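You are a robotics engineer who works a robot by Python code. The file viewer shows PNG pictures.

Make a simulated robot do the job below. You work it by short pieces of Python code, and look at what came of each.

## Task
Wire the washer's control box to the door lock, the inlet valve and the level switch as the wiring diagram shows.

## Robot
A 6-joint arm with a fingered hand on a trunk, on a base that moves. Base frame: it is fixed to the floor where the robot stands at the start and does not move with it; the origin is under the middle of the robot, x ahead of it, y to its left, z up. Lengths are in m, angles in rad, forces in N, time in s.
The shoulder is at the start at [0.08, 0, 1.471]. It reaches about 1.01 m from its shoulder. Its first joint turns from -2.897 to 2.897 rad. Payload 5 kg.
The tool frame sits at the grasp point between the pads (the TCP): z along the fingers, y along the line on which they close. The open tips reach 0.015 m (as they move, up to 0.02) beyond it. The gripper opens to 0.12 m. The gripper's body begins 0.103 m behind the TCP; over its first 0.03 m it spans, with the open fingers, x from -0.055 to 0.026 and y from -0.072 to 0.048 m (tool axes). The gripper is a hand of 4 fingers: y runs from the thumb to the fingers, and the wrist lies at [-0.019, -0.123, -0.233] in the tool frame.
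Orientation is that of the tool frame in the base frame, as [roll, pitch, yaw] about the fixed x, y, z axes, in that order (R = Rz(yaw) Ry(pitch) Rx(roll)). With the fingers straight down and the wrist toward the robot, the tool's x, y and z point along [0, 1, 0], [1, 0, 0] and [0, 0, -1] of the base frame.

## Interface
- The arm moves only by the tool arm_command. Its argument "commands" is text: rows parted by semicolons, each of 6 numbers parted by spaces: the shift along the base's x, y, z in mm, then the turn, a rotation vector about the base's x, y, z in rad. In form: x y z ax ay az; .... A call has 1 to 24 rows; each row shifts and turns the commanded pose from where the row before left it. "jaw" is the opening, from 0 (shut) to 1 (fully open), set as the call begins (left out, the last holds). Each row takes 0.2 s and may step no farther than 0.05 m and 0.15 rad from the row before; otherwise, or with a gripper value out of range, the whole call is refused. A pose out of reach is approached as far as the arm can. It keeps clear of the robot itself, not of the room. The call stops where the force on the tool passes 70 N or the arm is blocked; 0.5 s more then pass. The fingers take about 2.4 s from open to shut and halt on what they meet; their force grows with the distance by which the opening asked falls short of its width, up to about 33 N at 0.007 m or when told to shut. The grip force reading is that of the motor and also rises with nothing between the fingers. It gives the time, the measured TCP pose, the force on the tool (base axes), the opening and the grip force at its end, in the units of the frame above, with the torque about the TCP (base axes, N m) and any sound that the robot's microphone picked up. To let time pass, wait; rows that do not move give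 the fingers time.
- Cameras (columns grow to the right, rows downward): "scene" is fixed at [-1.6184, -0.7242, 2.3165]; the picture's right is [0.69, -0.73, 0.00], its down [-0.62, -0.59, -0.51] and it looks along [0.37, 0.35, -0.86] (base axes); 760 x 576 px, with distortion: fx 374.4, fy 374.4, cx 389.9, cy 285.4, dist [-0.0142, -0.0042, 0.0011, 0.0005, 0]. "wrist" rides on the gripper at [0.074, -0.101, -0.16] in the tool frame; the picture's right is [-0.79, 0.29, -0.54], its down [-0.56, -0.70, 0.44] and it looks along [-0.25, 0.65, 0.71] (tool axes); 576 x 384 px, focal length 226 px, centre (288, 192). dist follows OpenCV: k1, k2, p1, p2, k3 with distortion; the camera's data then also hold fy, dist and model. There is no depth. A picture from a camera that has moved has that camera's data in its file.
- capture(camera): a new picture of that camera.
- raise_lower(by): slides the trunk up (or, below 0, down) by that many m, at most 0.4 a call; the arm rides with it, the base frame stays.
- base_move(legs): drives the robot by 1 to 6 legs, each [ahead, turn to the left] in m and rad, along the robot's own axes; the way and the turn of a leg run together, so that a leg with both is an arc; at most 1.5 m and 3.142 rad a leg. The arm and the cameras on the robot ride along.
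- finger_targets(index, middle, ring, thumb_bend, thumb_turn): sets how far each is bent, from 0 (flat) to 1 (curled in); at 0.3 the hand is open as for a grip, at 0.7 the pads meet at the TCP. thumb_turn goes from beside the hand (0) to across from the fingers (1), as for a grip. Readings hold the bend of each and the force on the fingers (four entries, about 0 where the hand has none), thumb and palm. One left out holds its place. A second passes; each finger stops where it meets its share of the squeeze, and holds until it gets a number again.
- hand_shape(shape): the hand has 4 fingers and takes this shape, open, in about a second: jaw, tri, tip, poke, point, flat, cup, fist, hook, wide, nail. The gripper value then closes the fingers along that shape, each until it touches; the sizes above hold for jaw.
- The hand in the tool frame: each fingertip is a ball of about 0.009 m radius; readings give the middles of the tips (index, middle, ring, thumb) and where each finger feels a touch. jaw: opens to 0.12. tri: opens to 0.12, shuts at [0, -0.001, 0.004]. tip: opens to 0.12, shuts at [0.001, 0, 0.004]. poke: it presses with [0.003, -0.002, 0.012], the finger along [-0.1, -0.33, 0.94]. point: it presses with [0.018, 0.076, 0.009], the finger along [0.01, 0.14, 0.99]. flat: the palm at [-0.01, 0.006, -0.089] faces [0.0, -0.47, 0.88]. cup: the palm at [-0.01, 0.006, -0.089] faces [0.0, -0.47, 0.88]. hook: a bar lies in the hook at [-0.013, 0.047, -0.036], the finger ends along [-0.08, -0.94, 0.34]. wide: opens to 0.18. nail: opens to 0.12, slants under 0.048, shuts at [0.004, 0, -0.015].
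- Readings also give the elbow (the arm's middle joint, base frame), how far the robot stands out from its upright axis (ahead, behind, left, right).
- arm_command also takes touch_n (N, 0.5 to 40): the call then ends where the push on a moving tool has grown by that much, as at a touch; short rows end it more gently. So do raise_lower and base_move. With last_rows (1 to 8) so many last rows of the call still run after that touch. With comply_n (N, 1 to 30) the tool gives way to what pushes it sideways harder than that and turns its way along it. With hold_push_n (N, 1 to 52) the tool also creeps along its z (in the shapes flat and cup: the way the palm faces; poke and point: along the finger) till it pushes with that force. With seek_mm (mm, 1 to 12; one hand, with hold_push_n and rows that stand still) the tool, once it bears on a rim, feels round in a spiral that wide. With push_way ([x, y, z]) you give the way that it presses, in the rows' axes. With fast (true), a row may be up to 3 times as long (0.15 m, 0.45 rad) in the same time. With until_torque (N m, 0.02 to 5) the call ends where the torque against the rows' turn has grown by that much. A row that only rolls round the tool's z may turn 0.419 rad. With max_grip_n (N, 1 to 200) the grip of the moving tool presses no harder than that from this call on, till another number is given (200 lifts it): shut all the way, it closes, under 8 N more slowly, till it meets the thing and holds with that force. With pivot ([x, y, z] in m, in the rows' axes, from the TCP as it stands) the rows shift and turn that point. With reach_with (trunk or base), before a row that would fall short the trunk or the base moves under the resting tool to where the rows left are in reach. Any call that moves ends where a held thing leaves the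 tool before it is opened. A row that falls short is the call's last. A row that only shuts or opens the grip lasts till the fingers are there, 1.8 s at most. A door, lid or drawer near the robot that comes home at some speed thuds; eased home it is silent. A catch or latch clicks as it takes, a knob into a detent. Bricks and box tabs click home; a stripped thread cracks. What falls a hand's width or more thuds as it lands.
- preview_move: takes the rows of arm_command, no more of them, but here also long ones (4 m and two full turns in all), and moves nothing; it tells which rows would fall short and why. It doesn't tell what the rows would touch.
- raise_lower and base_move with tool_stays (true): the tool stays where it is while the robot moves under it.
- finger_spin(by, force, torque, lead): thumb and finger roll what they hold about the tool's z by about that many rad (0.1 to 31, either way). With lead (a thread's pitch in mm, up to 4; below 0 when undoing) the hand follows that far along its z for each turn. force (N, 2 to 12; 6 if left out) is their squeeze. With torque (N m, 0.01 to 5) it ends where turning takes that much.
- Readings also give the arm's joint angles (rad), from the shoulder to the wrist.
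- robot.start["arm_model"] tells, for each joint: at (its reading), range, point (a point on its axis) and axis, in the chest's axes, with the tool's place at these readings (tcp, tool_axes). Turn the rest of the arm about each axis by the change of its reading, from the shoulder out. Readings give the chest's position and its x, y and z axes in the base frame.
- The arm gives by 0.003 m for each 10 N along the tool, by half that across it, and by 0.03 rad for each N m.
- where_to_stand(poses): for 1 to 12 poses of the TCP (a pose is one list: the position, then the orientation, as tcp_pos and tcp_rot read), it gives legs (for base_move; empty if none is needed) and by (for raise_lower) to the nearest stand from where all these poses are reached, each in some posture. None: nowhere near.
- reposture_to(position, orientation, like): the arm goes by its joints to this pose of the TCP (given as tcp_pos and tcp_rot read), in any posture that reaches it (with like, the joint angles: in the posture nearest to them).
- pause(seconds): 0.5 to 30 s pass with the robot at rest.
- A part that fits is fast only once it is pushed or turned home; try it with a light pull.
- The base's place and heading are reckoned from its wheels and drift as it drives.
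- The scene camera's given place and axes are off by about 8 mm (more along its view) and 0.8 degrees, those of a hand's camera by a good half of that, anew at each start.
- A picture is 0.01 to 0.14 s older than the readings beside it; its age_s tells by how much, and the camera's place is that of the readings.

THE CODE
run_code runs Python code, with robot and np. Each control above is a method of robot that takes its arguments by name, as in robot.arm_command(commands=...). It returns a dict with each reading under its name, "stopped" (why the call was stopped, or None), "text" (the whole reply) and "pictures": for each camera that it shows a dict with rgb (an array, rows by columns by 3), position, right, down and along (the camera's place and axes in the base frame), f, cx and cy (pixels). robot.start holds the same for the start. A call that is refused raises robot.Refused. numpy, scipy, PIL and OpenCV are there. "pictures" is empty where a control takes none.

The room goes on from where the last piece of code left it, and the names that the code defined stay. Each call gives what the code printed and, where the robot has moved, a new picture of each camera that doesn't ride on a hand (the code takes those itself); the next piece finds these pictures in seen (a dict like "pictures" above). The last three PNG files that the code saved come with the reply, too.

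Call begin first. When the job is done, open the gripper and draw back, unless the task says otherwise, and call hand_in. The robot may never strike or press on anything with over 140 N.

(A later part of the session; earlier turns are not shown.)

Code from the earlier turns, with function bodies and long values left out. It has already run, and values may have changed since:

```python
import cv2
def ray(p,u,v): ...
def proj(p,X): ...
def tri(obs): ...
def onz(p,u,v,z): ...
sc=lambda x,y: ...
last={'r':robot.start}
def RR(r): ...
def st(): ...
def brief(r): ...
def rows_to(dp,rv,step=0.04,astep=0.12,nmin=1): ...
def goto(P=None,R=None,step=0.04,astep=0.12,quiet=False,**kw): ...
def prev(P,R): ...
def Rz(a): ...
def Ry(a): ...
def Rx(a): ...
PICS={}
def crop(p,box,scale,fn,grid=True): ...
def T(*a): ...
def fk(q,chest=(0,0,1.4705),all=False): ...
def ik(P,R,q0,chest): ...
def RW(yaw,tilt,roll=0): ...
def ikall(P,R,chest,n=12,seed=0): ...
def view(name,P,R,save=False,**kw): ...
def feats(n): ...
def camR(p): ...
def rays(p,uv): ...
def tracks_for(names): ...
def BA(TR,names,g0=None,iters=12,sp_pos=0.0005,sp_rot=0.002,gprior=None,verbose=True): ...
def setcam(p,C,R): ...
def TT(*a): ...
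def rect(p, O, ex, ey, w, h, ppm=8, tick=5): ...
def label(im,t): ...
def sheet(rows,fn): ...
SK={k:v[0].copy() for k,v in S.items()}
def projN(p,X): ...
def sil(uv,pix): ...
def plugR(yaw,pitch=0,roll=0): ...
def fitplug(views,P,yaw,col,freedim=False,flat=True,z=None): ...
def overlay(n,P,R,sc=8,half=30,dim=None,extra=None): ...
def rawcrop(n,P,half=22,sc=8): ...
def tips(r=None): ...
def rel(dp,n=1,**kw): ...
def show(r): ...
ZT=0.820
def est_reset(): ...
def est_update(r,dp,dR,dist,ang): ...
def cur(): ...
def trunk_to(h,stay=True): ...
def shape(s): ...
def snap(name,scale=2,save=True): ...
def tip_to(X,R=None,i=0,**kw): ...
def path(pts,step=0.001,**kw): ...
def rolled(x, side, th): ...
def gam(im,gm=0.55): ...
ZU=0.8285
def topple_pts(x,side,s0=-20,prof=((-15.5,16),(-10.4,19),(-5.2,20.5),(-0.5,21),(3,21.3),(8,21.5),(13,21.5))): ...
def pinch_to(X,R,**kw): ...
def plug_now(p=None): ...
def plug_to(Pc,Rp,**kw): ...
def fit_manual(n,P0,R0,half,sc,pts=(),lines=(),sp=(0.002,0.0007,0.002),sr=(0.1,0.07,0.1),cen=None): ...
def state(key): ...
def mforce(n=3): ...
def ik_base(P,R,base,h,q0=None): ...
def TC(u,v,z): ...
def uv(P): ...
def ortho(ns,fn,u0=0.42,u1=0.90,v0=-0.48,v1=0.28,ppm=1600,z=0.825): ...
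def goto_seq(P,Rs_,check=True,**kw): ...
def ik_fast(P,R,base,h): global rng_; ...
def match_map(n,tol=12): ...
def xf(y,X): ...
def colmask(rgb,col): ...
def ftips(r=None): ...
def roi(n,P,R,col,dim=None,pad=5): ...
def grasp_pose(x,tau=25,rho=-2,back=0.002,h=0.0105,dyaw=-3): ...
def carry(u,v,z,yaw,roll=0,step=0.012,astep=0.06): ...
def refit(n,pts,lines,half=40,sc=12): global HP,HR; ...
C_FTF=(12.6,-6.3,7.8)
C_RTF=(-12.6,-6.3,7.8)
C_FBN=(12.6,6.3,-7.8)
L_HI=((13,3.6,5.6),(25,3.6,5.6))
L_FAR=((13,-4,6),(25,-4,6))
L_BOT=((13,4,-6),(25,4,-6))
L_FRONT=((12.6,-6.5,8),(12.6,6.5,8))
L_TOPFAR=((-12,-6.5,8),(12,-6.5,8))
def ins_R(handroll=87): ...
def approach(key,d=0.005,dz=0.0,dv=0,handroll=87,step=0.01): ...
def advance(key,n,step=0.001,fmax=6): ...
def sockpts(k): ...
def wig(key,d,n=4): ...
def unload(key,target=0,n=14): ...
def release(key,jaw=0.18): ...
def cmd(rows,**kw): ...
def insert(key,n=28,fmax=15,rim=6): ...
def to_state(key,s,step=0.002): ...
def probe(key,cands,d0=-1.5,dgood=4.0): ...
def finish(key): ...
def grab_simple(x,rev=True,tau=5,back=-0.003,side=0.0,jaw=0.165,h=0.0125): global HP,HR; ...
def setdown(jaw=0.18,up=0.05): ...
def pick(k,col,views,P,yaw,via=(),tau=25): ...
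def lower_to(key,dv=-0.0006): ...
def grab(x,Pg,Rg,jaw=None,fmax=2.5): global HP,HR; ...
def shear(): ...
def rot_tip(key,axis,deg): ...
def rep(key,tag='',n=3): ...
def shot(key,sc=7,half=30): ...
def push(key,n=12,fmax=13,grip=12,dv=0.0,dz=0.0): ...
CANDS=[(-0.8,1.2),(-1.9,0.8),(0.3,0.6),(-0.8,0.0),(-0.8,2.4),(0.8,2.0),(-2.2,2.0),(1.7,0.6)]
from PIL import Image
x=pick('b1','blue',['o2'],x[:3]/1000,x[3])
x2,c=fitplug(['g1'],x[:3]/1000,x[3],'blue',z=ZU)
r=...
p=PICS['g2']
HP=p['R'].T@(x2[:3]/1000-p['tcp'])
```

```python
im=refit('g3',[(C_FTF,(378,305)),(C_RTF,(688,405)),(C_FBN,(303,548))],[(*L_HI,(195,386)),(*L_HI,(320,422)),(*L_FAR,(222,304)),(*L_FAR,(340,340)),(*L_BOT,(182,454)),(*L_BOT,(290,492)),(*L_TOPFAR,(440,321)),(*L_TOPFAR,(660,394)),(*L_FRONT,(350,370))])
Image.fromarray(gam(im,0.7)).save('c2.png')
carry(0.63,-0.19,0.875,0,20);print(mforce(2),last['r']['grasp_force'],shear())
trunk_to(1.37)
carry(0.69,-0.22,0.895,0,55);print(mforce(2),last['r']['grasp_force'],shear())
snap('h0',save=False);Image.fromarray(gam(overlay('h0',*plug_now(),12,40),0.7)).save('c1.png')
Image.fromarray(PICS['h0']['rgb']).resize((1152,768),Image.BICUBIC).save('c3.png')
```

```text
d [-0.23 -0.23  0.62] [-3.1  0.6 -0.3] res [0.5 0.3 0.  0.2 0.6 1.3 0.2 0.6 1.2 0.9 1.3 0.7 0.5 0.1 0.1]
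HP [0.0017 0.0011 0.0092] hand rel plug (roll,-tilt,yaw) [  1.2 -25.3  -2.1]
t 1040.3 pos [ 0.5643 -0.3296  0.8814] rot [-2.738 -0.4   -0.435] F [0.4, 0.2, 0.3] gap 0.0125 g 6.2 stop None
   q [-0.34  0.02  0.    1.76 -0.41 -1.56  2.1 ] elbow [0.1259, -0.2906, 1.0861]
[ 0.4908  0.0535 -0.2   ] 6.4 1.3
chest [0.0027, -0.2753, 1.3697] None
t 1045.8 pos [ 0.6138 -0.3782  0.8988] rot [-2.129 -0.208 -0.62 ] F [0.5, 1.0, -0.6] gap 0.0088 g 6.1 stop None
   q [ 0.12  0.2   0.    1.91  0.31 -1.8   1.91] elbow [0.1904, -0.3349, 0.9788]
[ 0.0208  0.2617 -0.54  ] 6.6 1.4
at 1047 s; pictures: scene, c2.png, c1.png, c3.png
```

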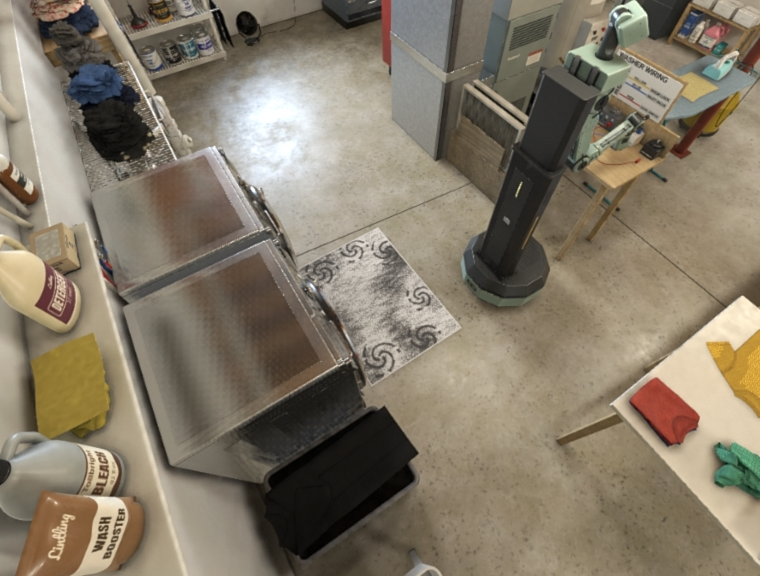

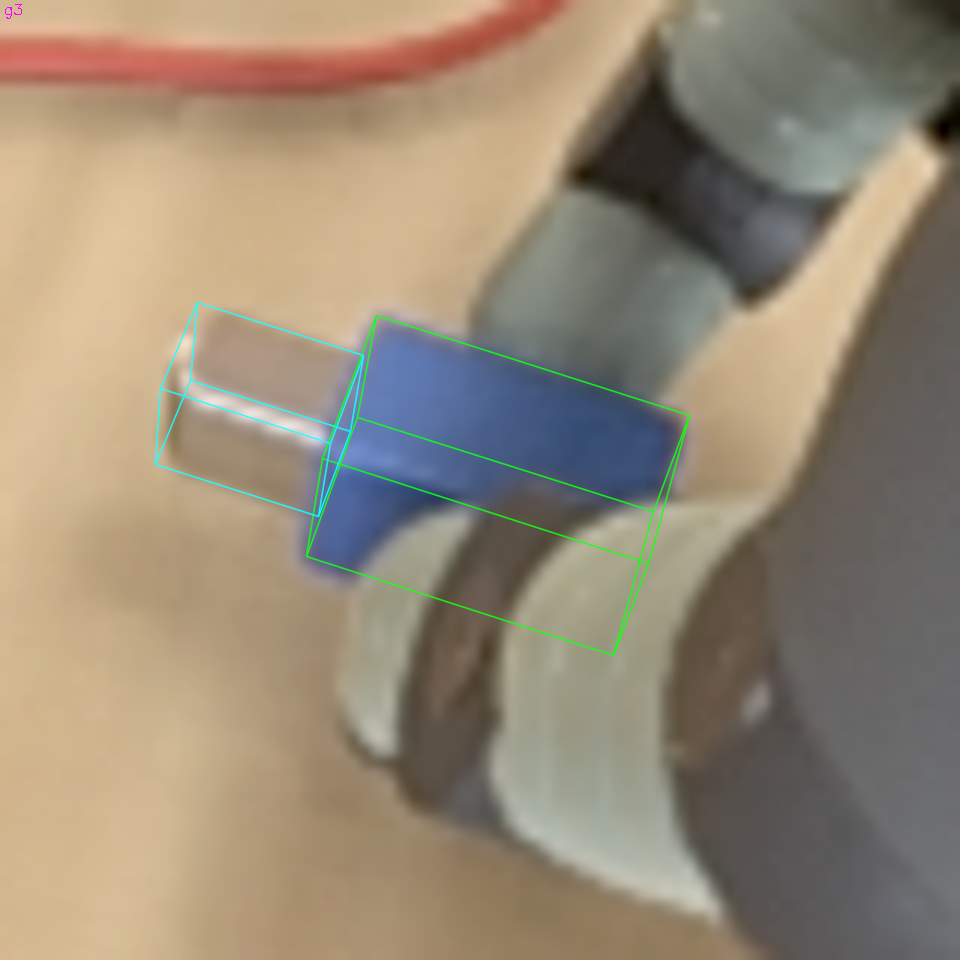

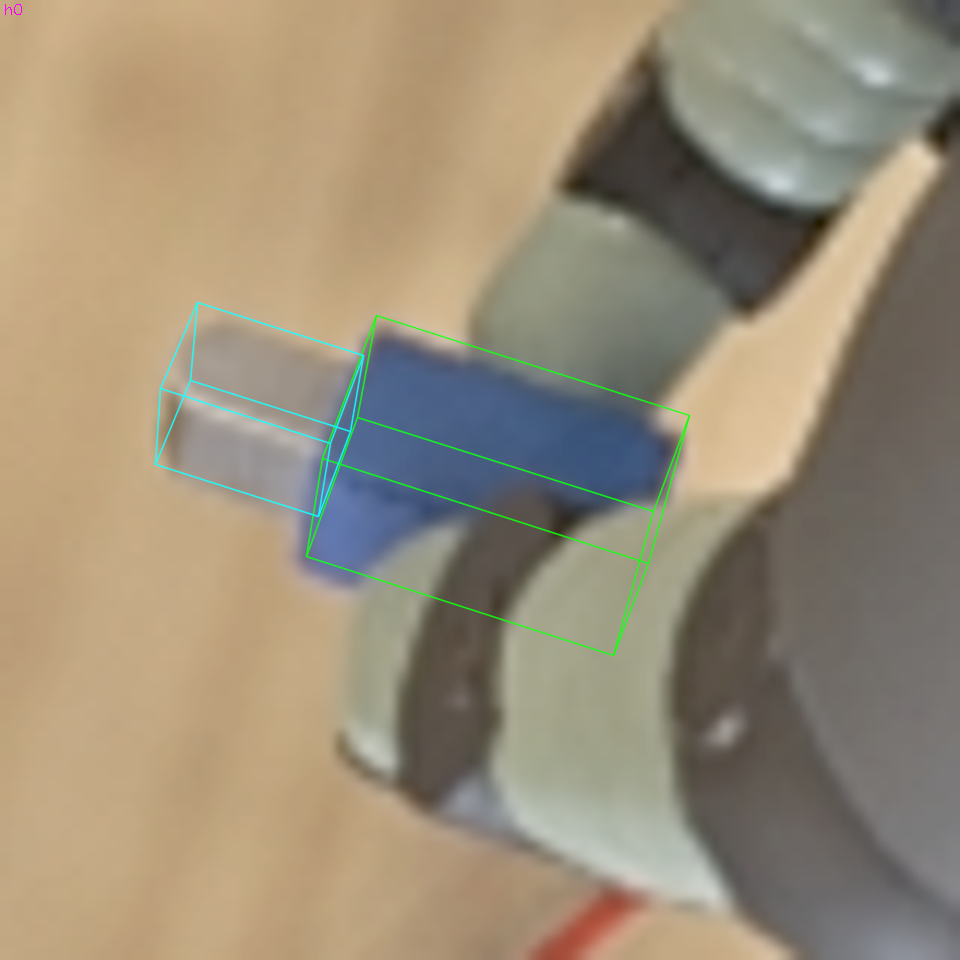

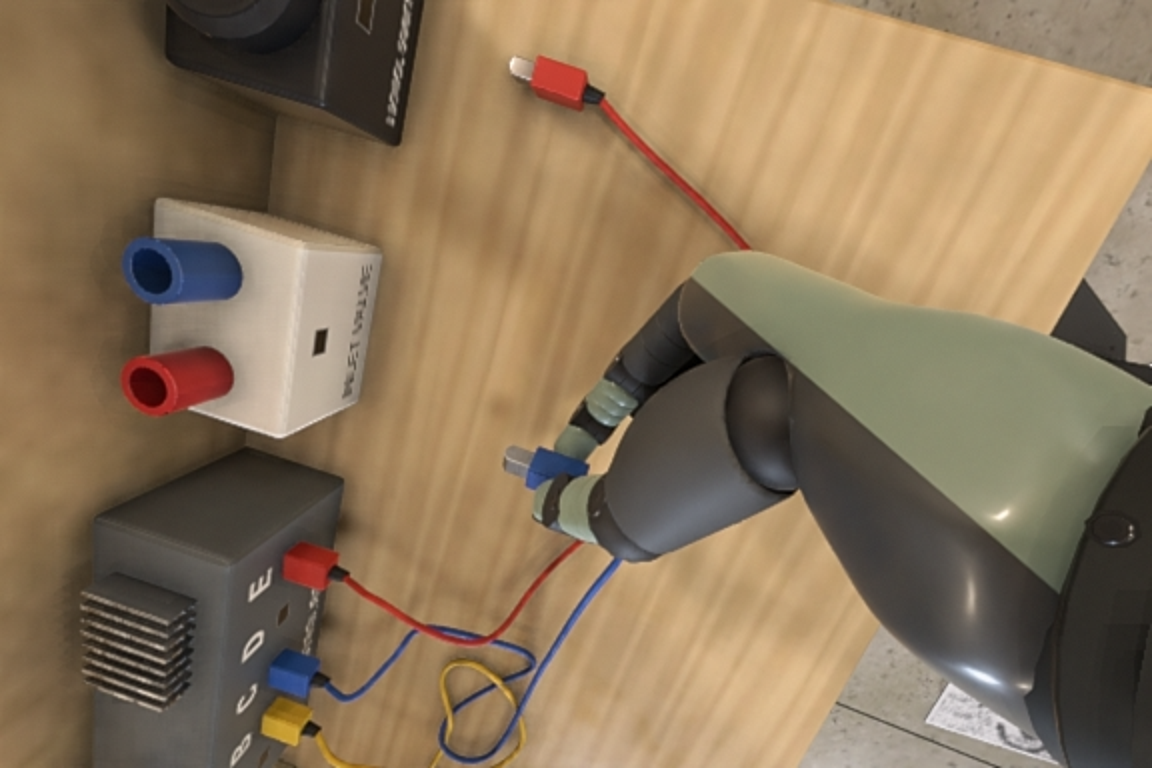

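```python
carry(0.75,-0.24,0.895,0,88);print(mforce(2),last['r']['grasp_force'],shear(),ftips().tolist())
st();snap('g3',save=False);Image.fromarray(gam(overlay('g3',*plug_now(PICS['g3']),12,40),0.7)).save('c2.png')
Image.fromarray(PICS['g3']['rgb']).resize((1152,768),Image.BICUBIC).save('c3.png')
```

```text
t 1049.1 pos [ 0.668  -0.4092  0.8977] rot [-1.597  0.03  -0.679] F [-0.1, -0.4, -0.5] gap 0.0089 g 6.3 stop None
   q [ 0.34  0.35  0.    1.41  0.9  -1.63  1.8 ] elbow [0.2289, -0.3946, 1.0025]
[-0.2308 -0.0233 -0.14  ] 6.6 1.4 [[0.0017, 0.0136, 0.005], [0.0003, -0.0139, 0.004]]
at 1050 s; pictures: scene, c2.png, c3.png
```

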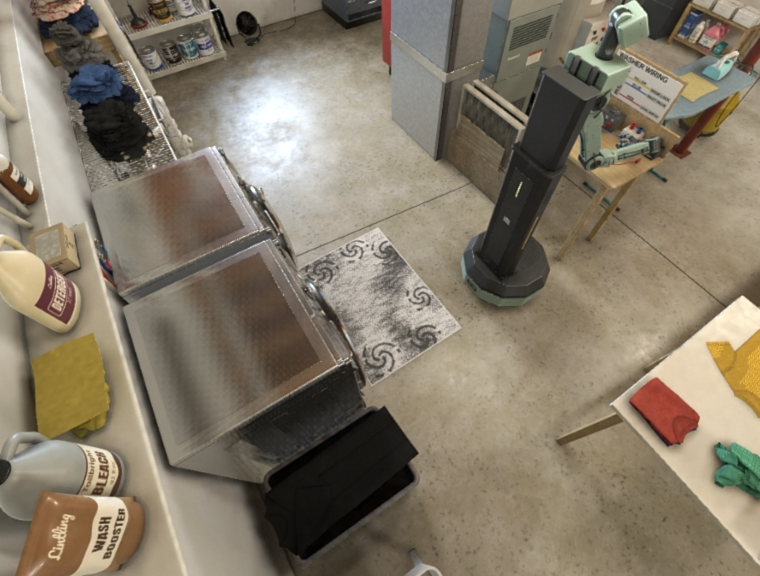

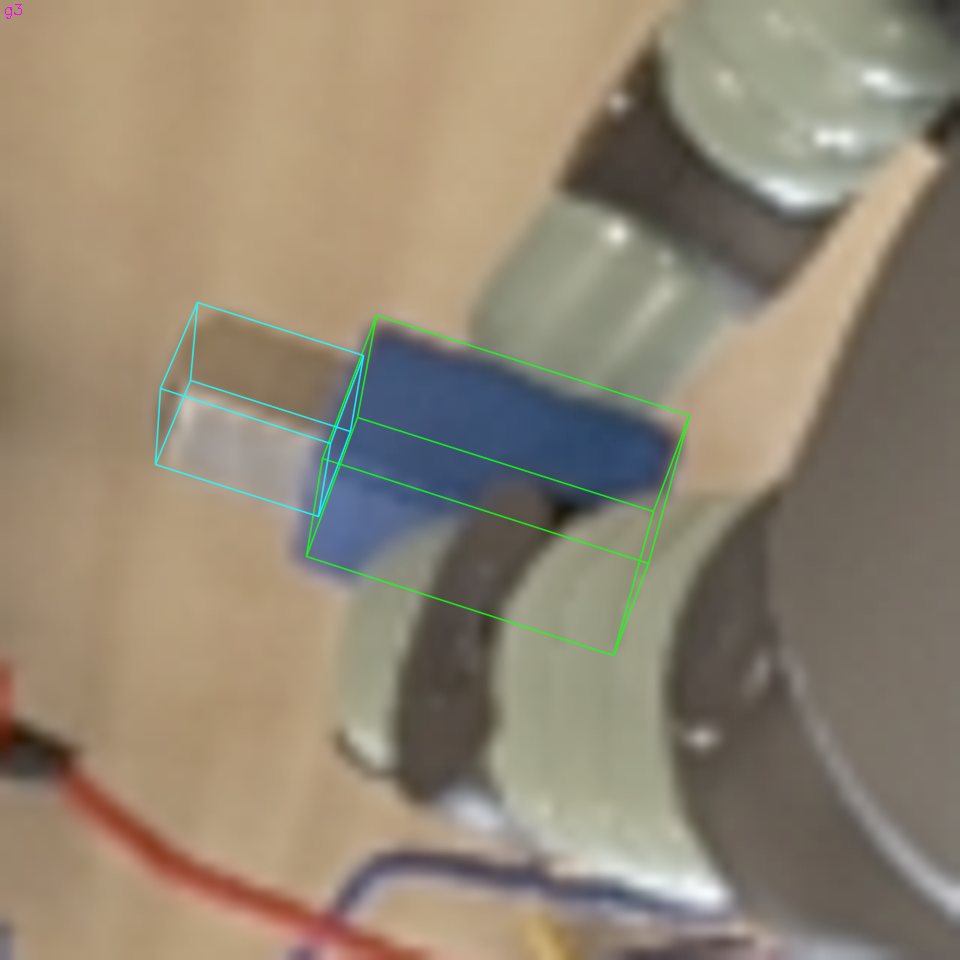

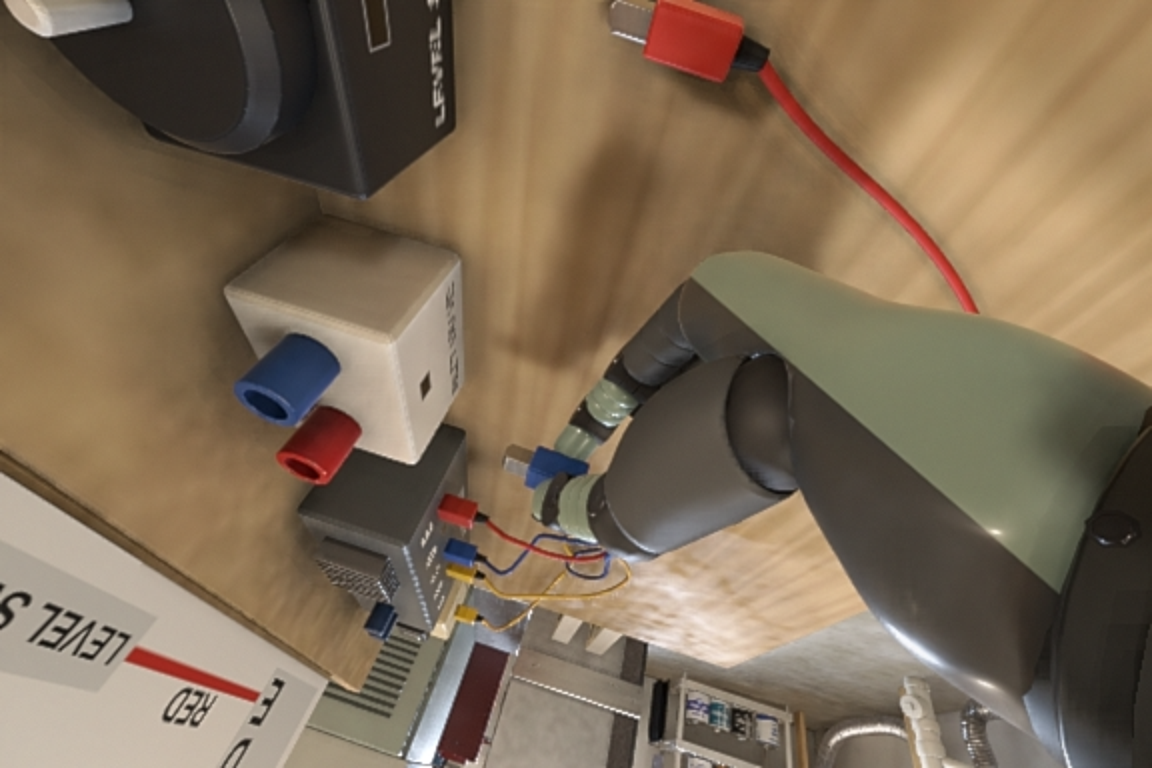

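```python
im=refit('g3',[(C_FTF,(372,327)),(C_RTF,(684,434)),(C_FBN,(296,556))],[(*L_FAR,(222,316)),(*L_FAR,(335,352)),(*L_BOT,(180,468)),(*L_BOT,(290,505)),(*L_TOPFAR,(440,346)),(*L_TOPFAR,(650,420)),(*L_FRONT,(342,385))])
def sockcrop(n,key,half=20,sc=14):
    p=PICS[n];c=projN(p,[SK[key]])[0];x0,y0=int(c[0])-half,int(c[1])-half
    im=np.array(Image.fromarray(p['rgb']).crop((x0,y0,x0+2*half,y0+2*half)).resize((2*half*sc,2*half*sc),Image.BICUBIC))
    for X in sockpts(key):
        u=(projN(p,[X])[0]-[x0,y0]+.5)*sc;cv2.circle(im,(int(u[0]),int(u[1])),3,(255,0,255),-1)
    return label(im,n)
sheet([[sockcrop('h0','valve'),sockcrop('g3','valve')]],'c3.png')
Image.fromarray(gam(im,0.7)).save('c2.png')
lower_to('valve')
```

```text
d [ 0.3  -0.09  0.53] [-3.5 -0.2 -1.9] res [0.4 0.4 0.3 0.2 0.5 0.7 0.6 0.2 0.3 0.8 0.  0.  0.5]
HP [ 0.0022 -0.0001  0.0089] hand rel plug (roll,-tilt,yaw) [  4.6 -25.1  -0.3]
t 1051.2 pos [ 0.6906 -0.4172  0.8816] rot [-1.619 -0.022 -0.669] F [0.2, 0.6, 0.0] gap 0.0088 g 6.2 stop None
   q [ 0.32  0.4   0.    1.31  0.87 -1.57  1.72] elbow [0.2436, -0.3967, 1.0104]
t 1053.1 pos [ 0.7109 -0.4218  0.8793] rot [-1.619 -0.021 -0.667] F [1.0, 0.2, 0.9] gap 0.0082 g 6.1 stop None
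   q [ 0.3   0.45  0.    1.21  0.87 -1.53  1.7 ] elbow [0.2605, -0.4054, 1.0205]
[-7.4 -1.1  7.6] [ 0.1  0.1 -0.4] [6.2, 0.0, 0.0, 0.0, 5.7, 0.0]
[-7.2 -1.3  5.5] [ 0.1  0.5 -0. ] [6.1, 0.1, 0.0, 0.0, 5.6, 0.0]
[-7.8 -1.1  3.9] [-0.2  0.1 -0.3] [5.9, 0.0, 0.0, 0.1, 5.7, 0.0]
[-7.6 -1.   1.6] [ 0.4  0.1 -0.5] [5.8, 0.1, 0.0, 0.0, 5.6, 0.0]
at 1059 s; pictures: scene, c3.png, c2.png, c1.png
```

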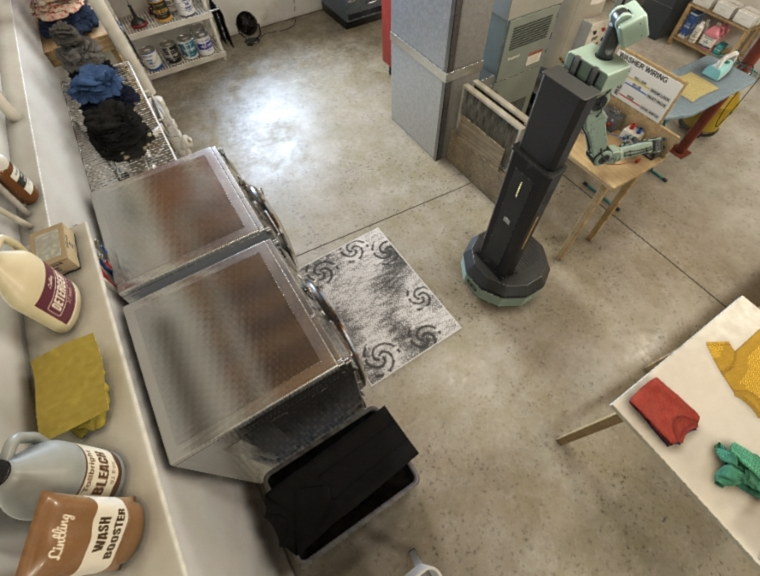

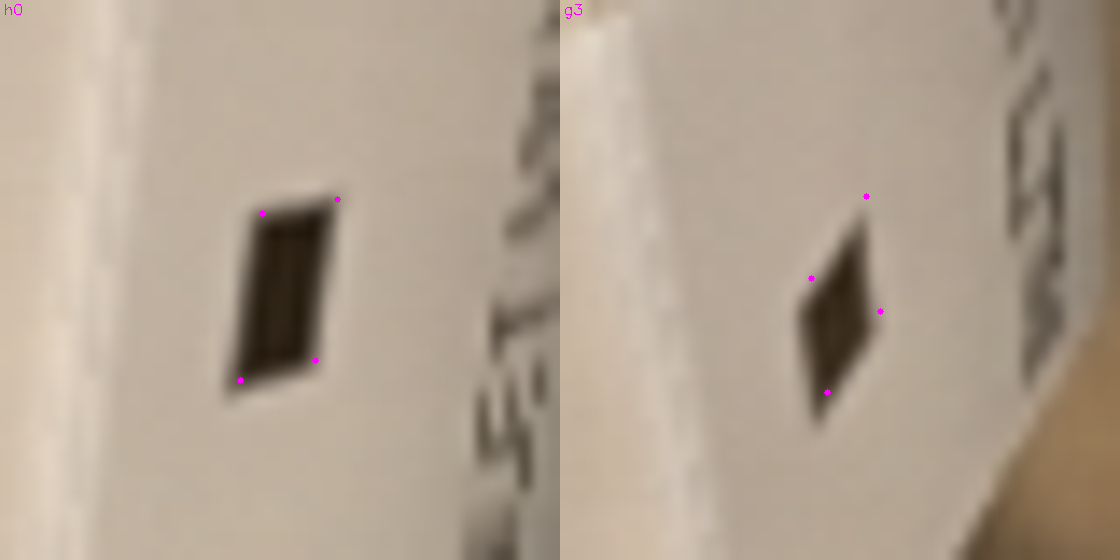

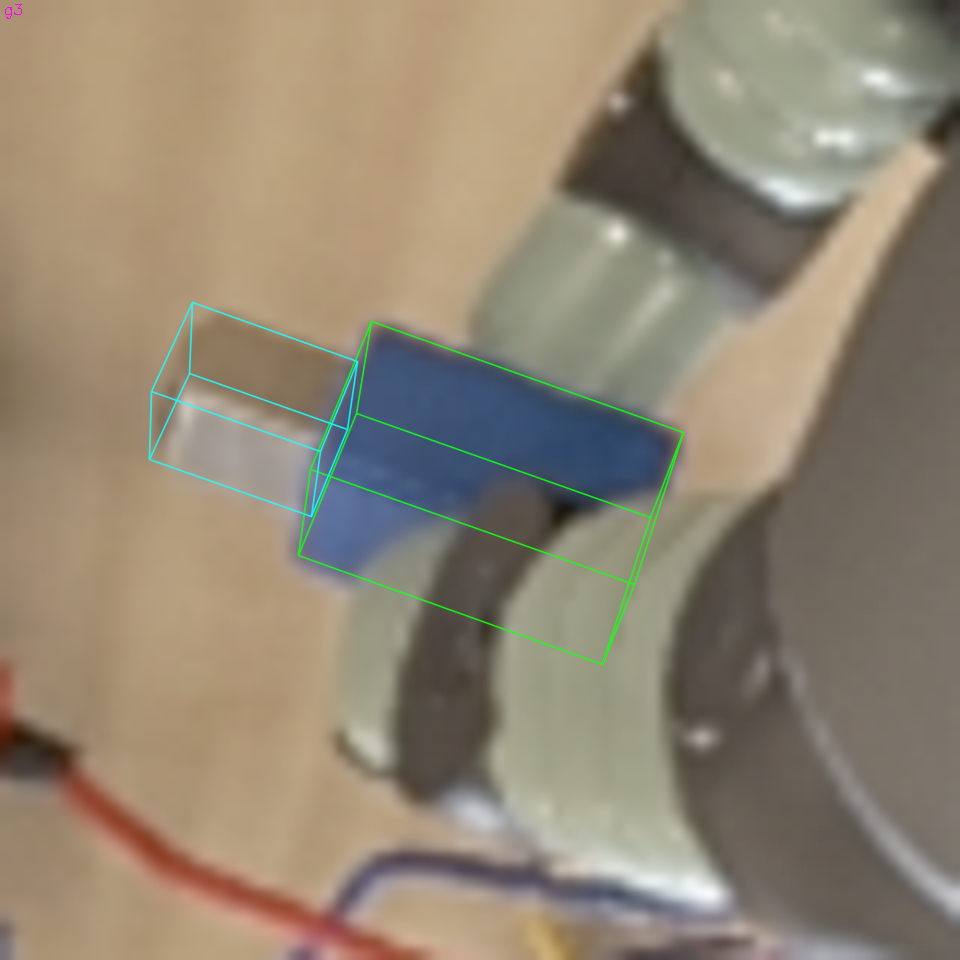

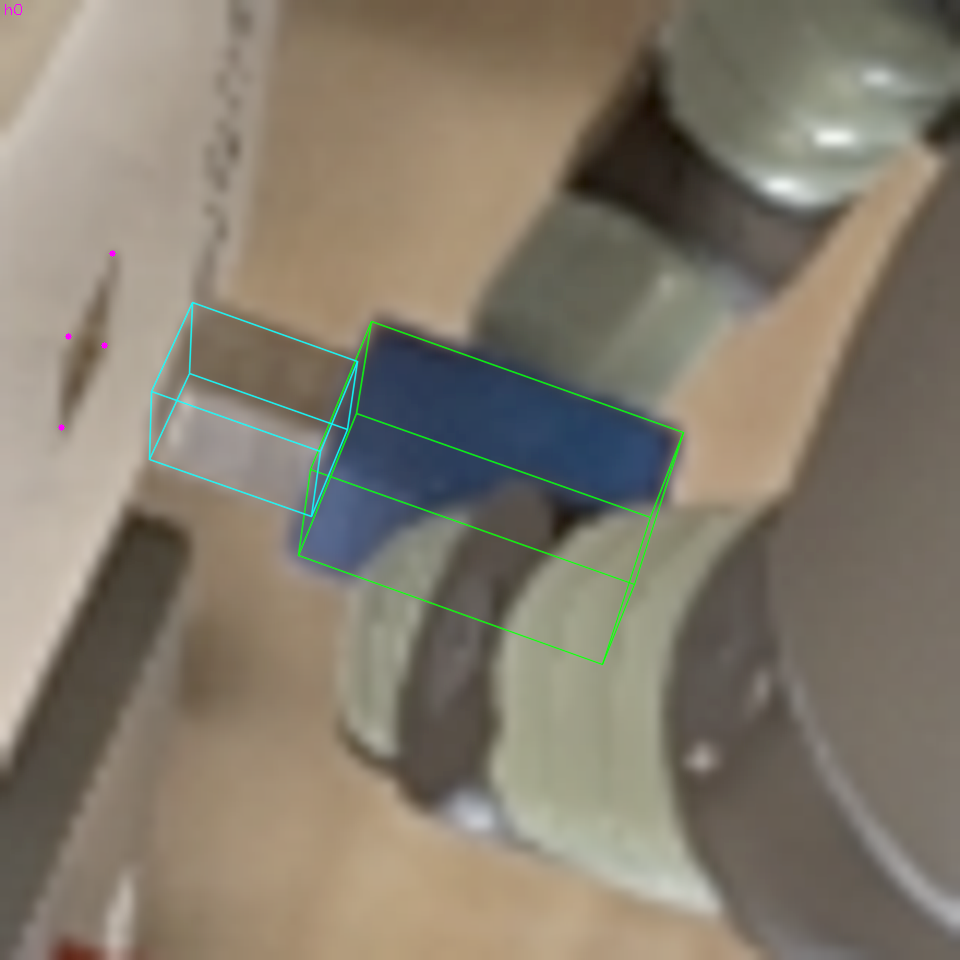

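```python
cmd(['0 0 0 0 0 0'],max_grip_n=14)
ok=probe('valve',CANDS);print(ok,CANDS)
rep('valve');Image.fromarray(shot('valve',12,40)).save('c1.png')
```

```text
(-0.8, 1.2) [ 1.6 -0.5  1.8] [-3.1 -0.  -0.6] free depth 0.5 [0.0, 0.0]
(-1.9, 0.8) [ 2.2 -1.5  0.5] [-4.9  0.3 -0.2] free depth 0.6 [0.1, 0.0]
(0.3, 0.6) [2.  0.6 0.4] [-5.3  0.7 -1.2] free depth 0.2 [0.0, 0.1]
(-0.8, 0.0) [ 1.7 -0.5 -1.1] [-4.2  0.1 -0.5] free depth 0.3 [0.1, 0.1]
(-0.8, 2.4) [ 2.8 -1.3  1.9] [-4.7  0.7 -0.8] free depth 1.2 [0.0, 0.1]
(0.8, 2.0) [3.5 1.1 2.5] [-5.9  0.5 -1.4] free depth 1.6 [0.0, 0.0]
(-2.2, 2.0) [ 2.1 -2.5  1.5] [-4.1  0.4 -1. ] free depth 0.7 [0.1, 0.1]
(1.7, 0.6) [5.  2.1 0.7] [-2.9  0.5 -0.2] free depth 4.1 [0.1, 0.1]
True [(-0.8, 1.2), (-1.9, 0.8), (0.3, 0.6), (-0.8, 0.0), (-0.8, 2.4), (0.8, 2.0), (-2.2, 2.0), (1.7, 0.6)]
 [5.1 2.2 0.9] [-3.1  1.  -0.5] g 14.2 sh 0.3 [0.0, 0.1] 0.0
at 1109 s; pictures: scene, c1.png
```

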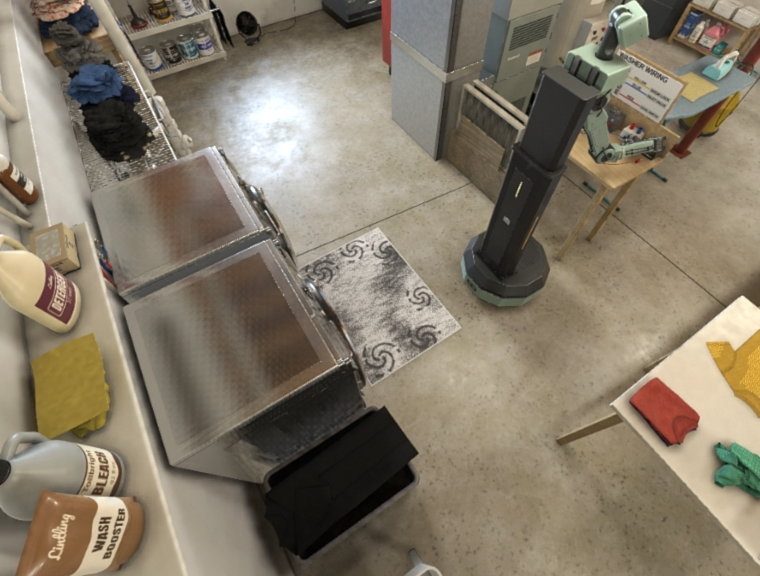

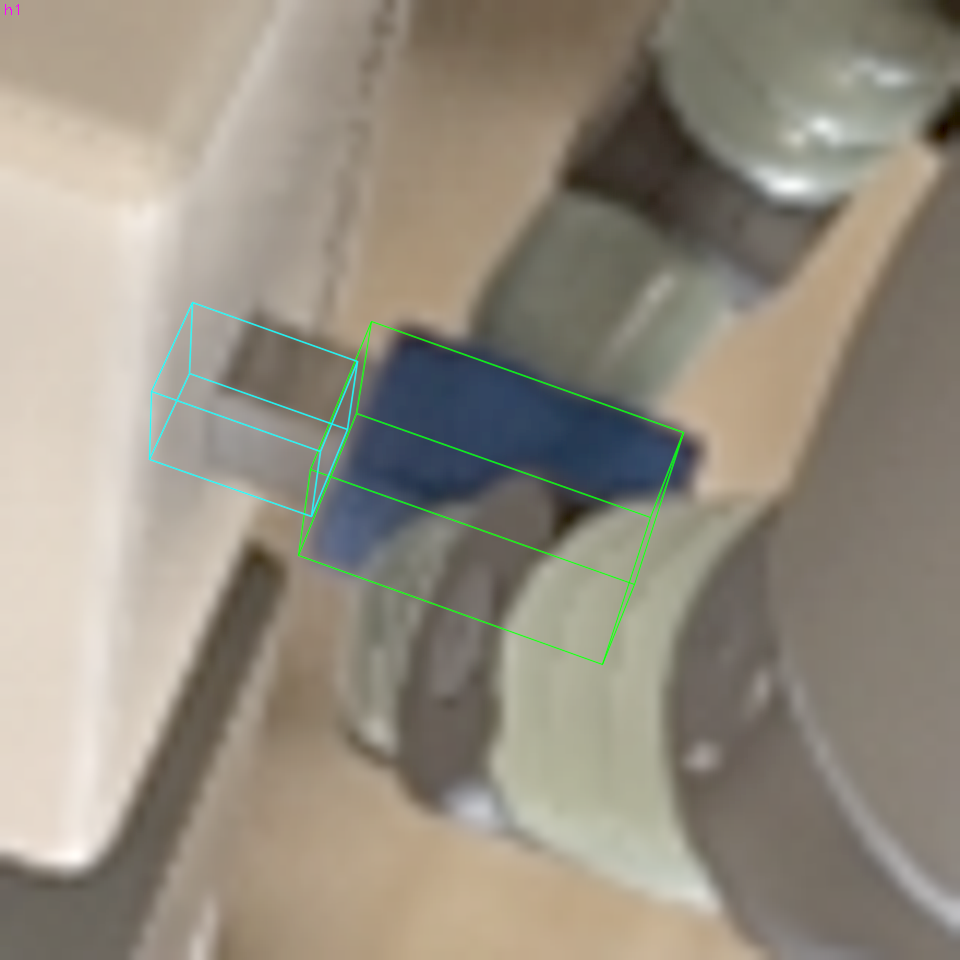

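```python
r=push('valve',6,7,grip=14,dv=0.1,dz=0.05);print(r)
Image.fromarray(shot('valve',12,40)).save('c2.png')
```

```text
[5.8 2.5 1.2] [-3.5  0.3 -0.4] g 13.9 sh 0.3 [0.1, 0.0] 0.0
 [6.3 2.3 1.1] [-5.1  0.4 -0.8] g 14.6 sh 0.3 [0.1, 0.1] 0.1
 [7.  2.6 0.6] [-6.6 -0.1 -0.6] g 13.6 sh 0.3 [0.0, 0.0] 0.0
 [7.3 2.8 0.3] [-6.2 -0.3  0.4] g 13.8 sh 0.3 [0.0, 0.0] 0.0
 [8.3 2.5 0.3] [-5.3 -0.3 -0.3] g 14.1 sh 0.3 [0.1, 0.0] 0.1
 [9.2 2.3 0.9] [-7.3 -0.5 -0.8] g 14.2 sh 0.3 [0.0, 0.1] 0.1
False
at 1116 s; pictures: scene, c1.png, c2.png
```

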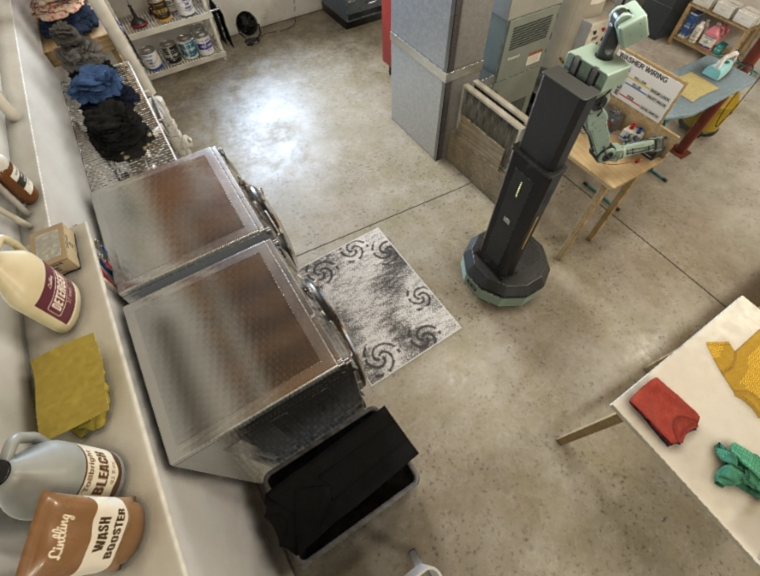

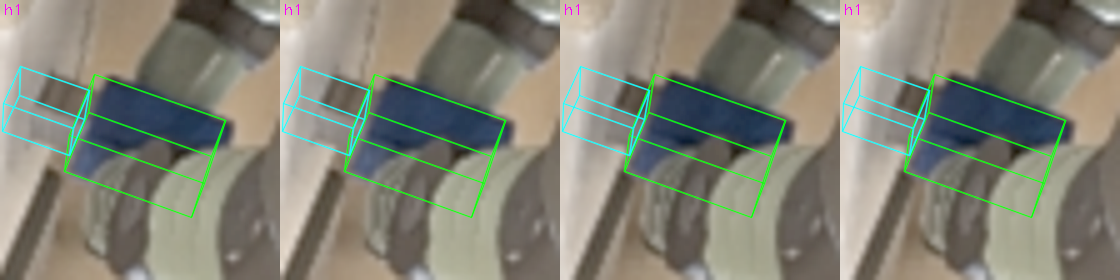

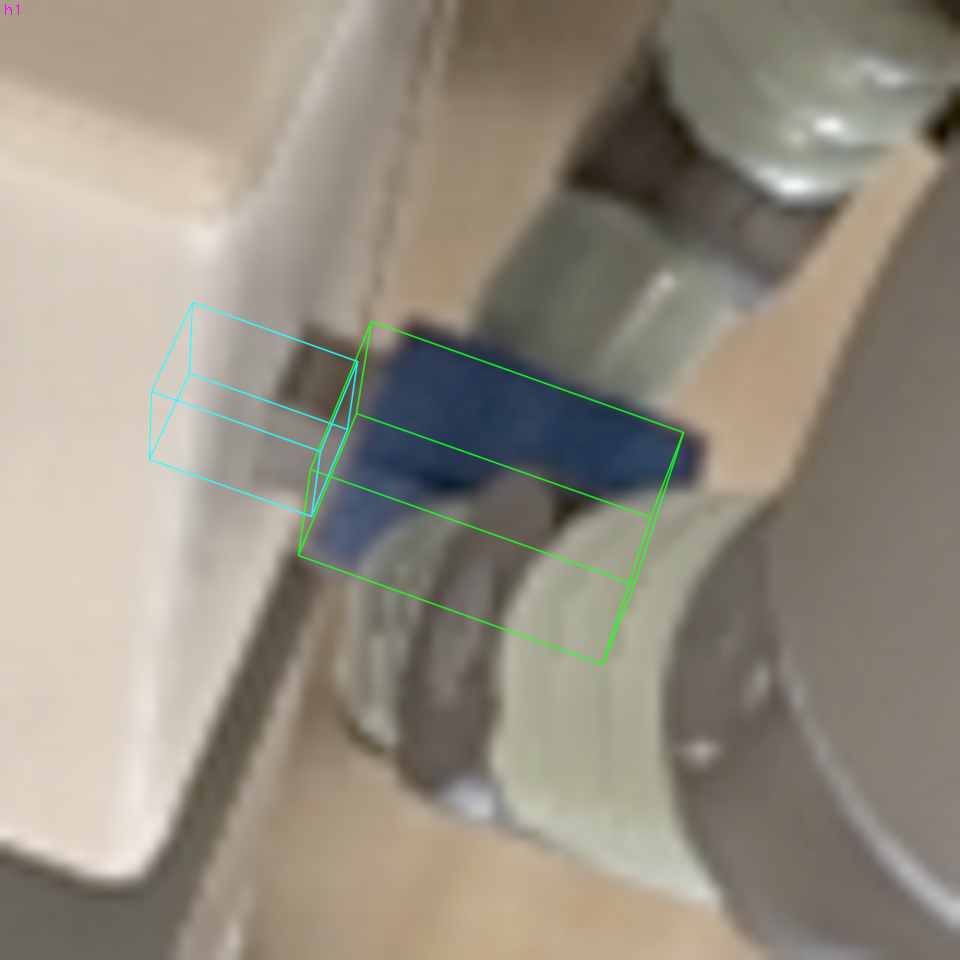

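```python
r=push('valve',12,17,grip=16,dv=0.0,dz=0.05);print(r)
Image.fromarray(shot('valve',12,40)).save('c2.png')
```

```text
[9.9 2.  1.5] [-7.3 -0.7 -0.4] g 16.7 sh -0.7 [0.0, 0.0] 0.1
 [11.   2.7  1.8] [-9.5 -1.3  0. ] g 16.0 sh -0.7 [0.0, 0.0] 0.1
 [11.8  3.   2.2] [-9.9 -1.2 -0.8] g 15.7 sh -0.6 [0.1, 0.1] 0.0
 [10.3  1.6 -0.2] [-11.1  -0.9  -0.6] g 16.0 sh -0.6 [0.0, 0.0] 0.0
 [10.9  1.6 -0.3] [-12.9  -1.9  -0.5] g 16.1 sh -0.6 [0.1, 0.1] 0.0
 [12.   2.   0.6] [-13.3  -2.   -0.6] g 16.1 sh -0.6 [0.0, 0.0] 0.0
 [12.7  1.7  0.4] [-14.1  -1.4  -0.9] g 16.6 sh 1.8 [0.1, 0.1] 0.1
  >> heard: snap
 [14.4  1.6  0.7] [-10.2  -1.8  -1.1] g 15.4 sh 0.7 [0.1, 0.1] 0.0
snapped
True
at 1125 s; pictures: scene, c1.png, c2.png
```

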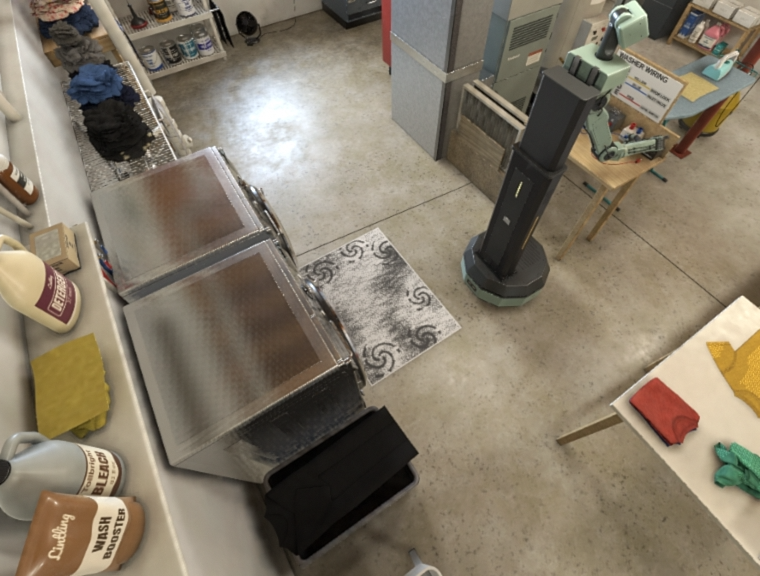

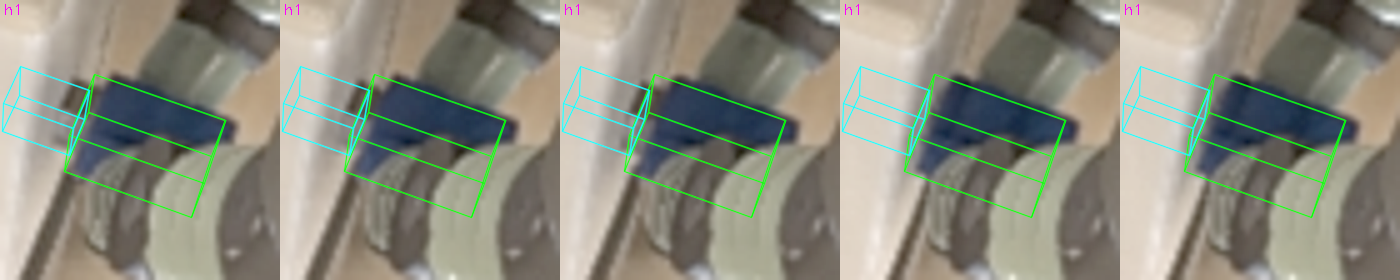

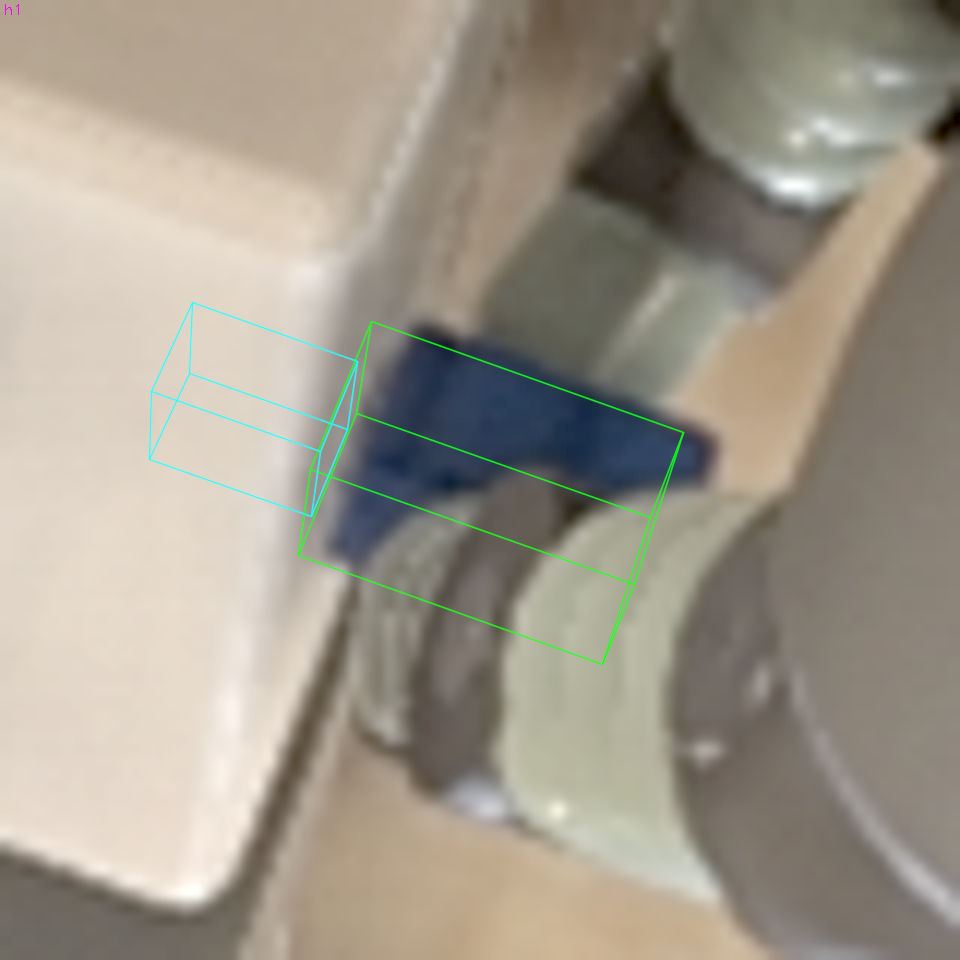

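```python
finish('valve')
Image.fromarray(gam(PICS['rel']['rgb'],0.8)).resize((1152,768),Image.BICUBIC).save('c1.png')
goto_seq(TC(0.68,-0.34,0.98),[RW(15,20,45),RW(55,8,0)]);st();snap('o1',save=False)
Image.fromarray(PICS['o1']['rgb']).resize((1152,768),Image.BICUBIC).save('c2.png')
```

```text
(0.8, 0, 0) [15.3  1.5  0.9] [-11.8  -2.5  -1.4] [15.2, 0.0, 0.1, 0.1, 13.7, 0.1]
[15.3  1.5  1. ] [-11.9  -2.6  -1.2] 15.8
[14.4  1.1  0.8] [-9.9 -2.  -0.2] 15.6
[13.8  0.8  0.9] [-6.8 -1.4 -0. ] 15.8
[13.5  0.7  1.2] [-4.2 -0.1 -0.2] 15.7
[13.1  0.8  1.3] [-0.5  0.1 -0.3] 7.3
[12.4  1.   1.1] [ 2.2 -0.  -0.6] 16.3
[12.6  1.   1. ] [ 2.7 -0.1  0.4] 16.2
[12.8  1.   1. ] [2.2 0.2 0.3] 16.1
[13.7  1.2  1. ] [ 2.1 -0.7  0.2] 16.7
[14.6  1.   1. ] [-0.5  0.  -0.5] 7.2
open [ 0.1  0.3 -0.6] [0.1, 0.1, 0.0, 0.0, 0.0, 0.0] 0.0199
[-0.  -0.1 -0.1] [0.0, 0.1, 0.0, 0.0, 0.0, 0.0]
[0.2 0.1 0.3] [0.0, 0.0, 0.0, 0.1, 0.0, 0.0]
[ 0.  -0.  -0.2] [0.1, 0.1, 0.0, 0.0, 0.0, 0.1]
[ 0.1 -0.1  0. ] [0.1, 0.0, 0.1, 0.0, 0.0, 0.1]
PREVIEW would fall short: row 10 (row 10: joint 5 at its end (1 is at the shoulder); short by 0.007 m and 0.087 rad; another posture of the arm reaches the last pose; with reach_with the robot looks for a place from which the rows are in reach)
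at 1148 s; pictures: scene, c1.png, c2.png
```

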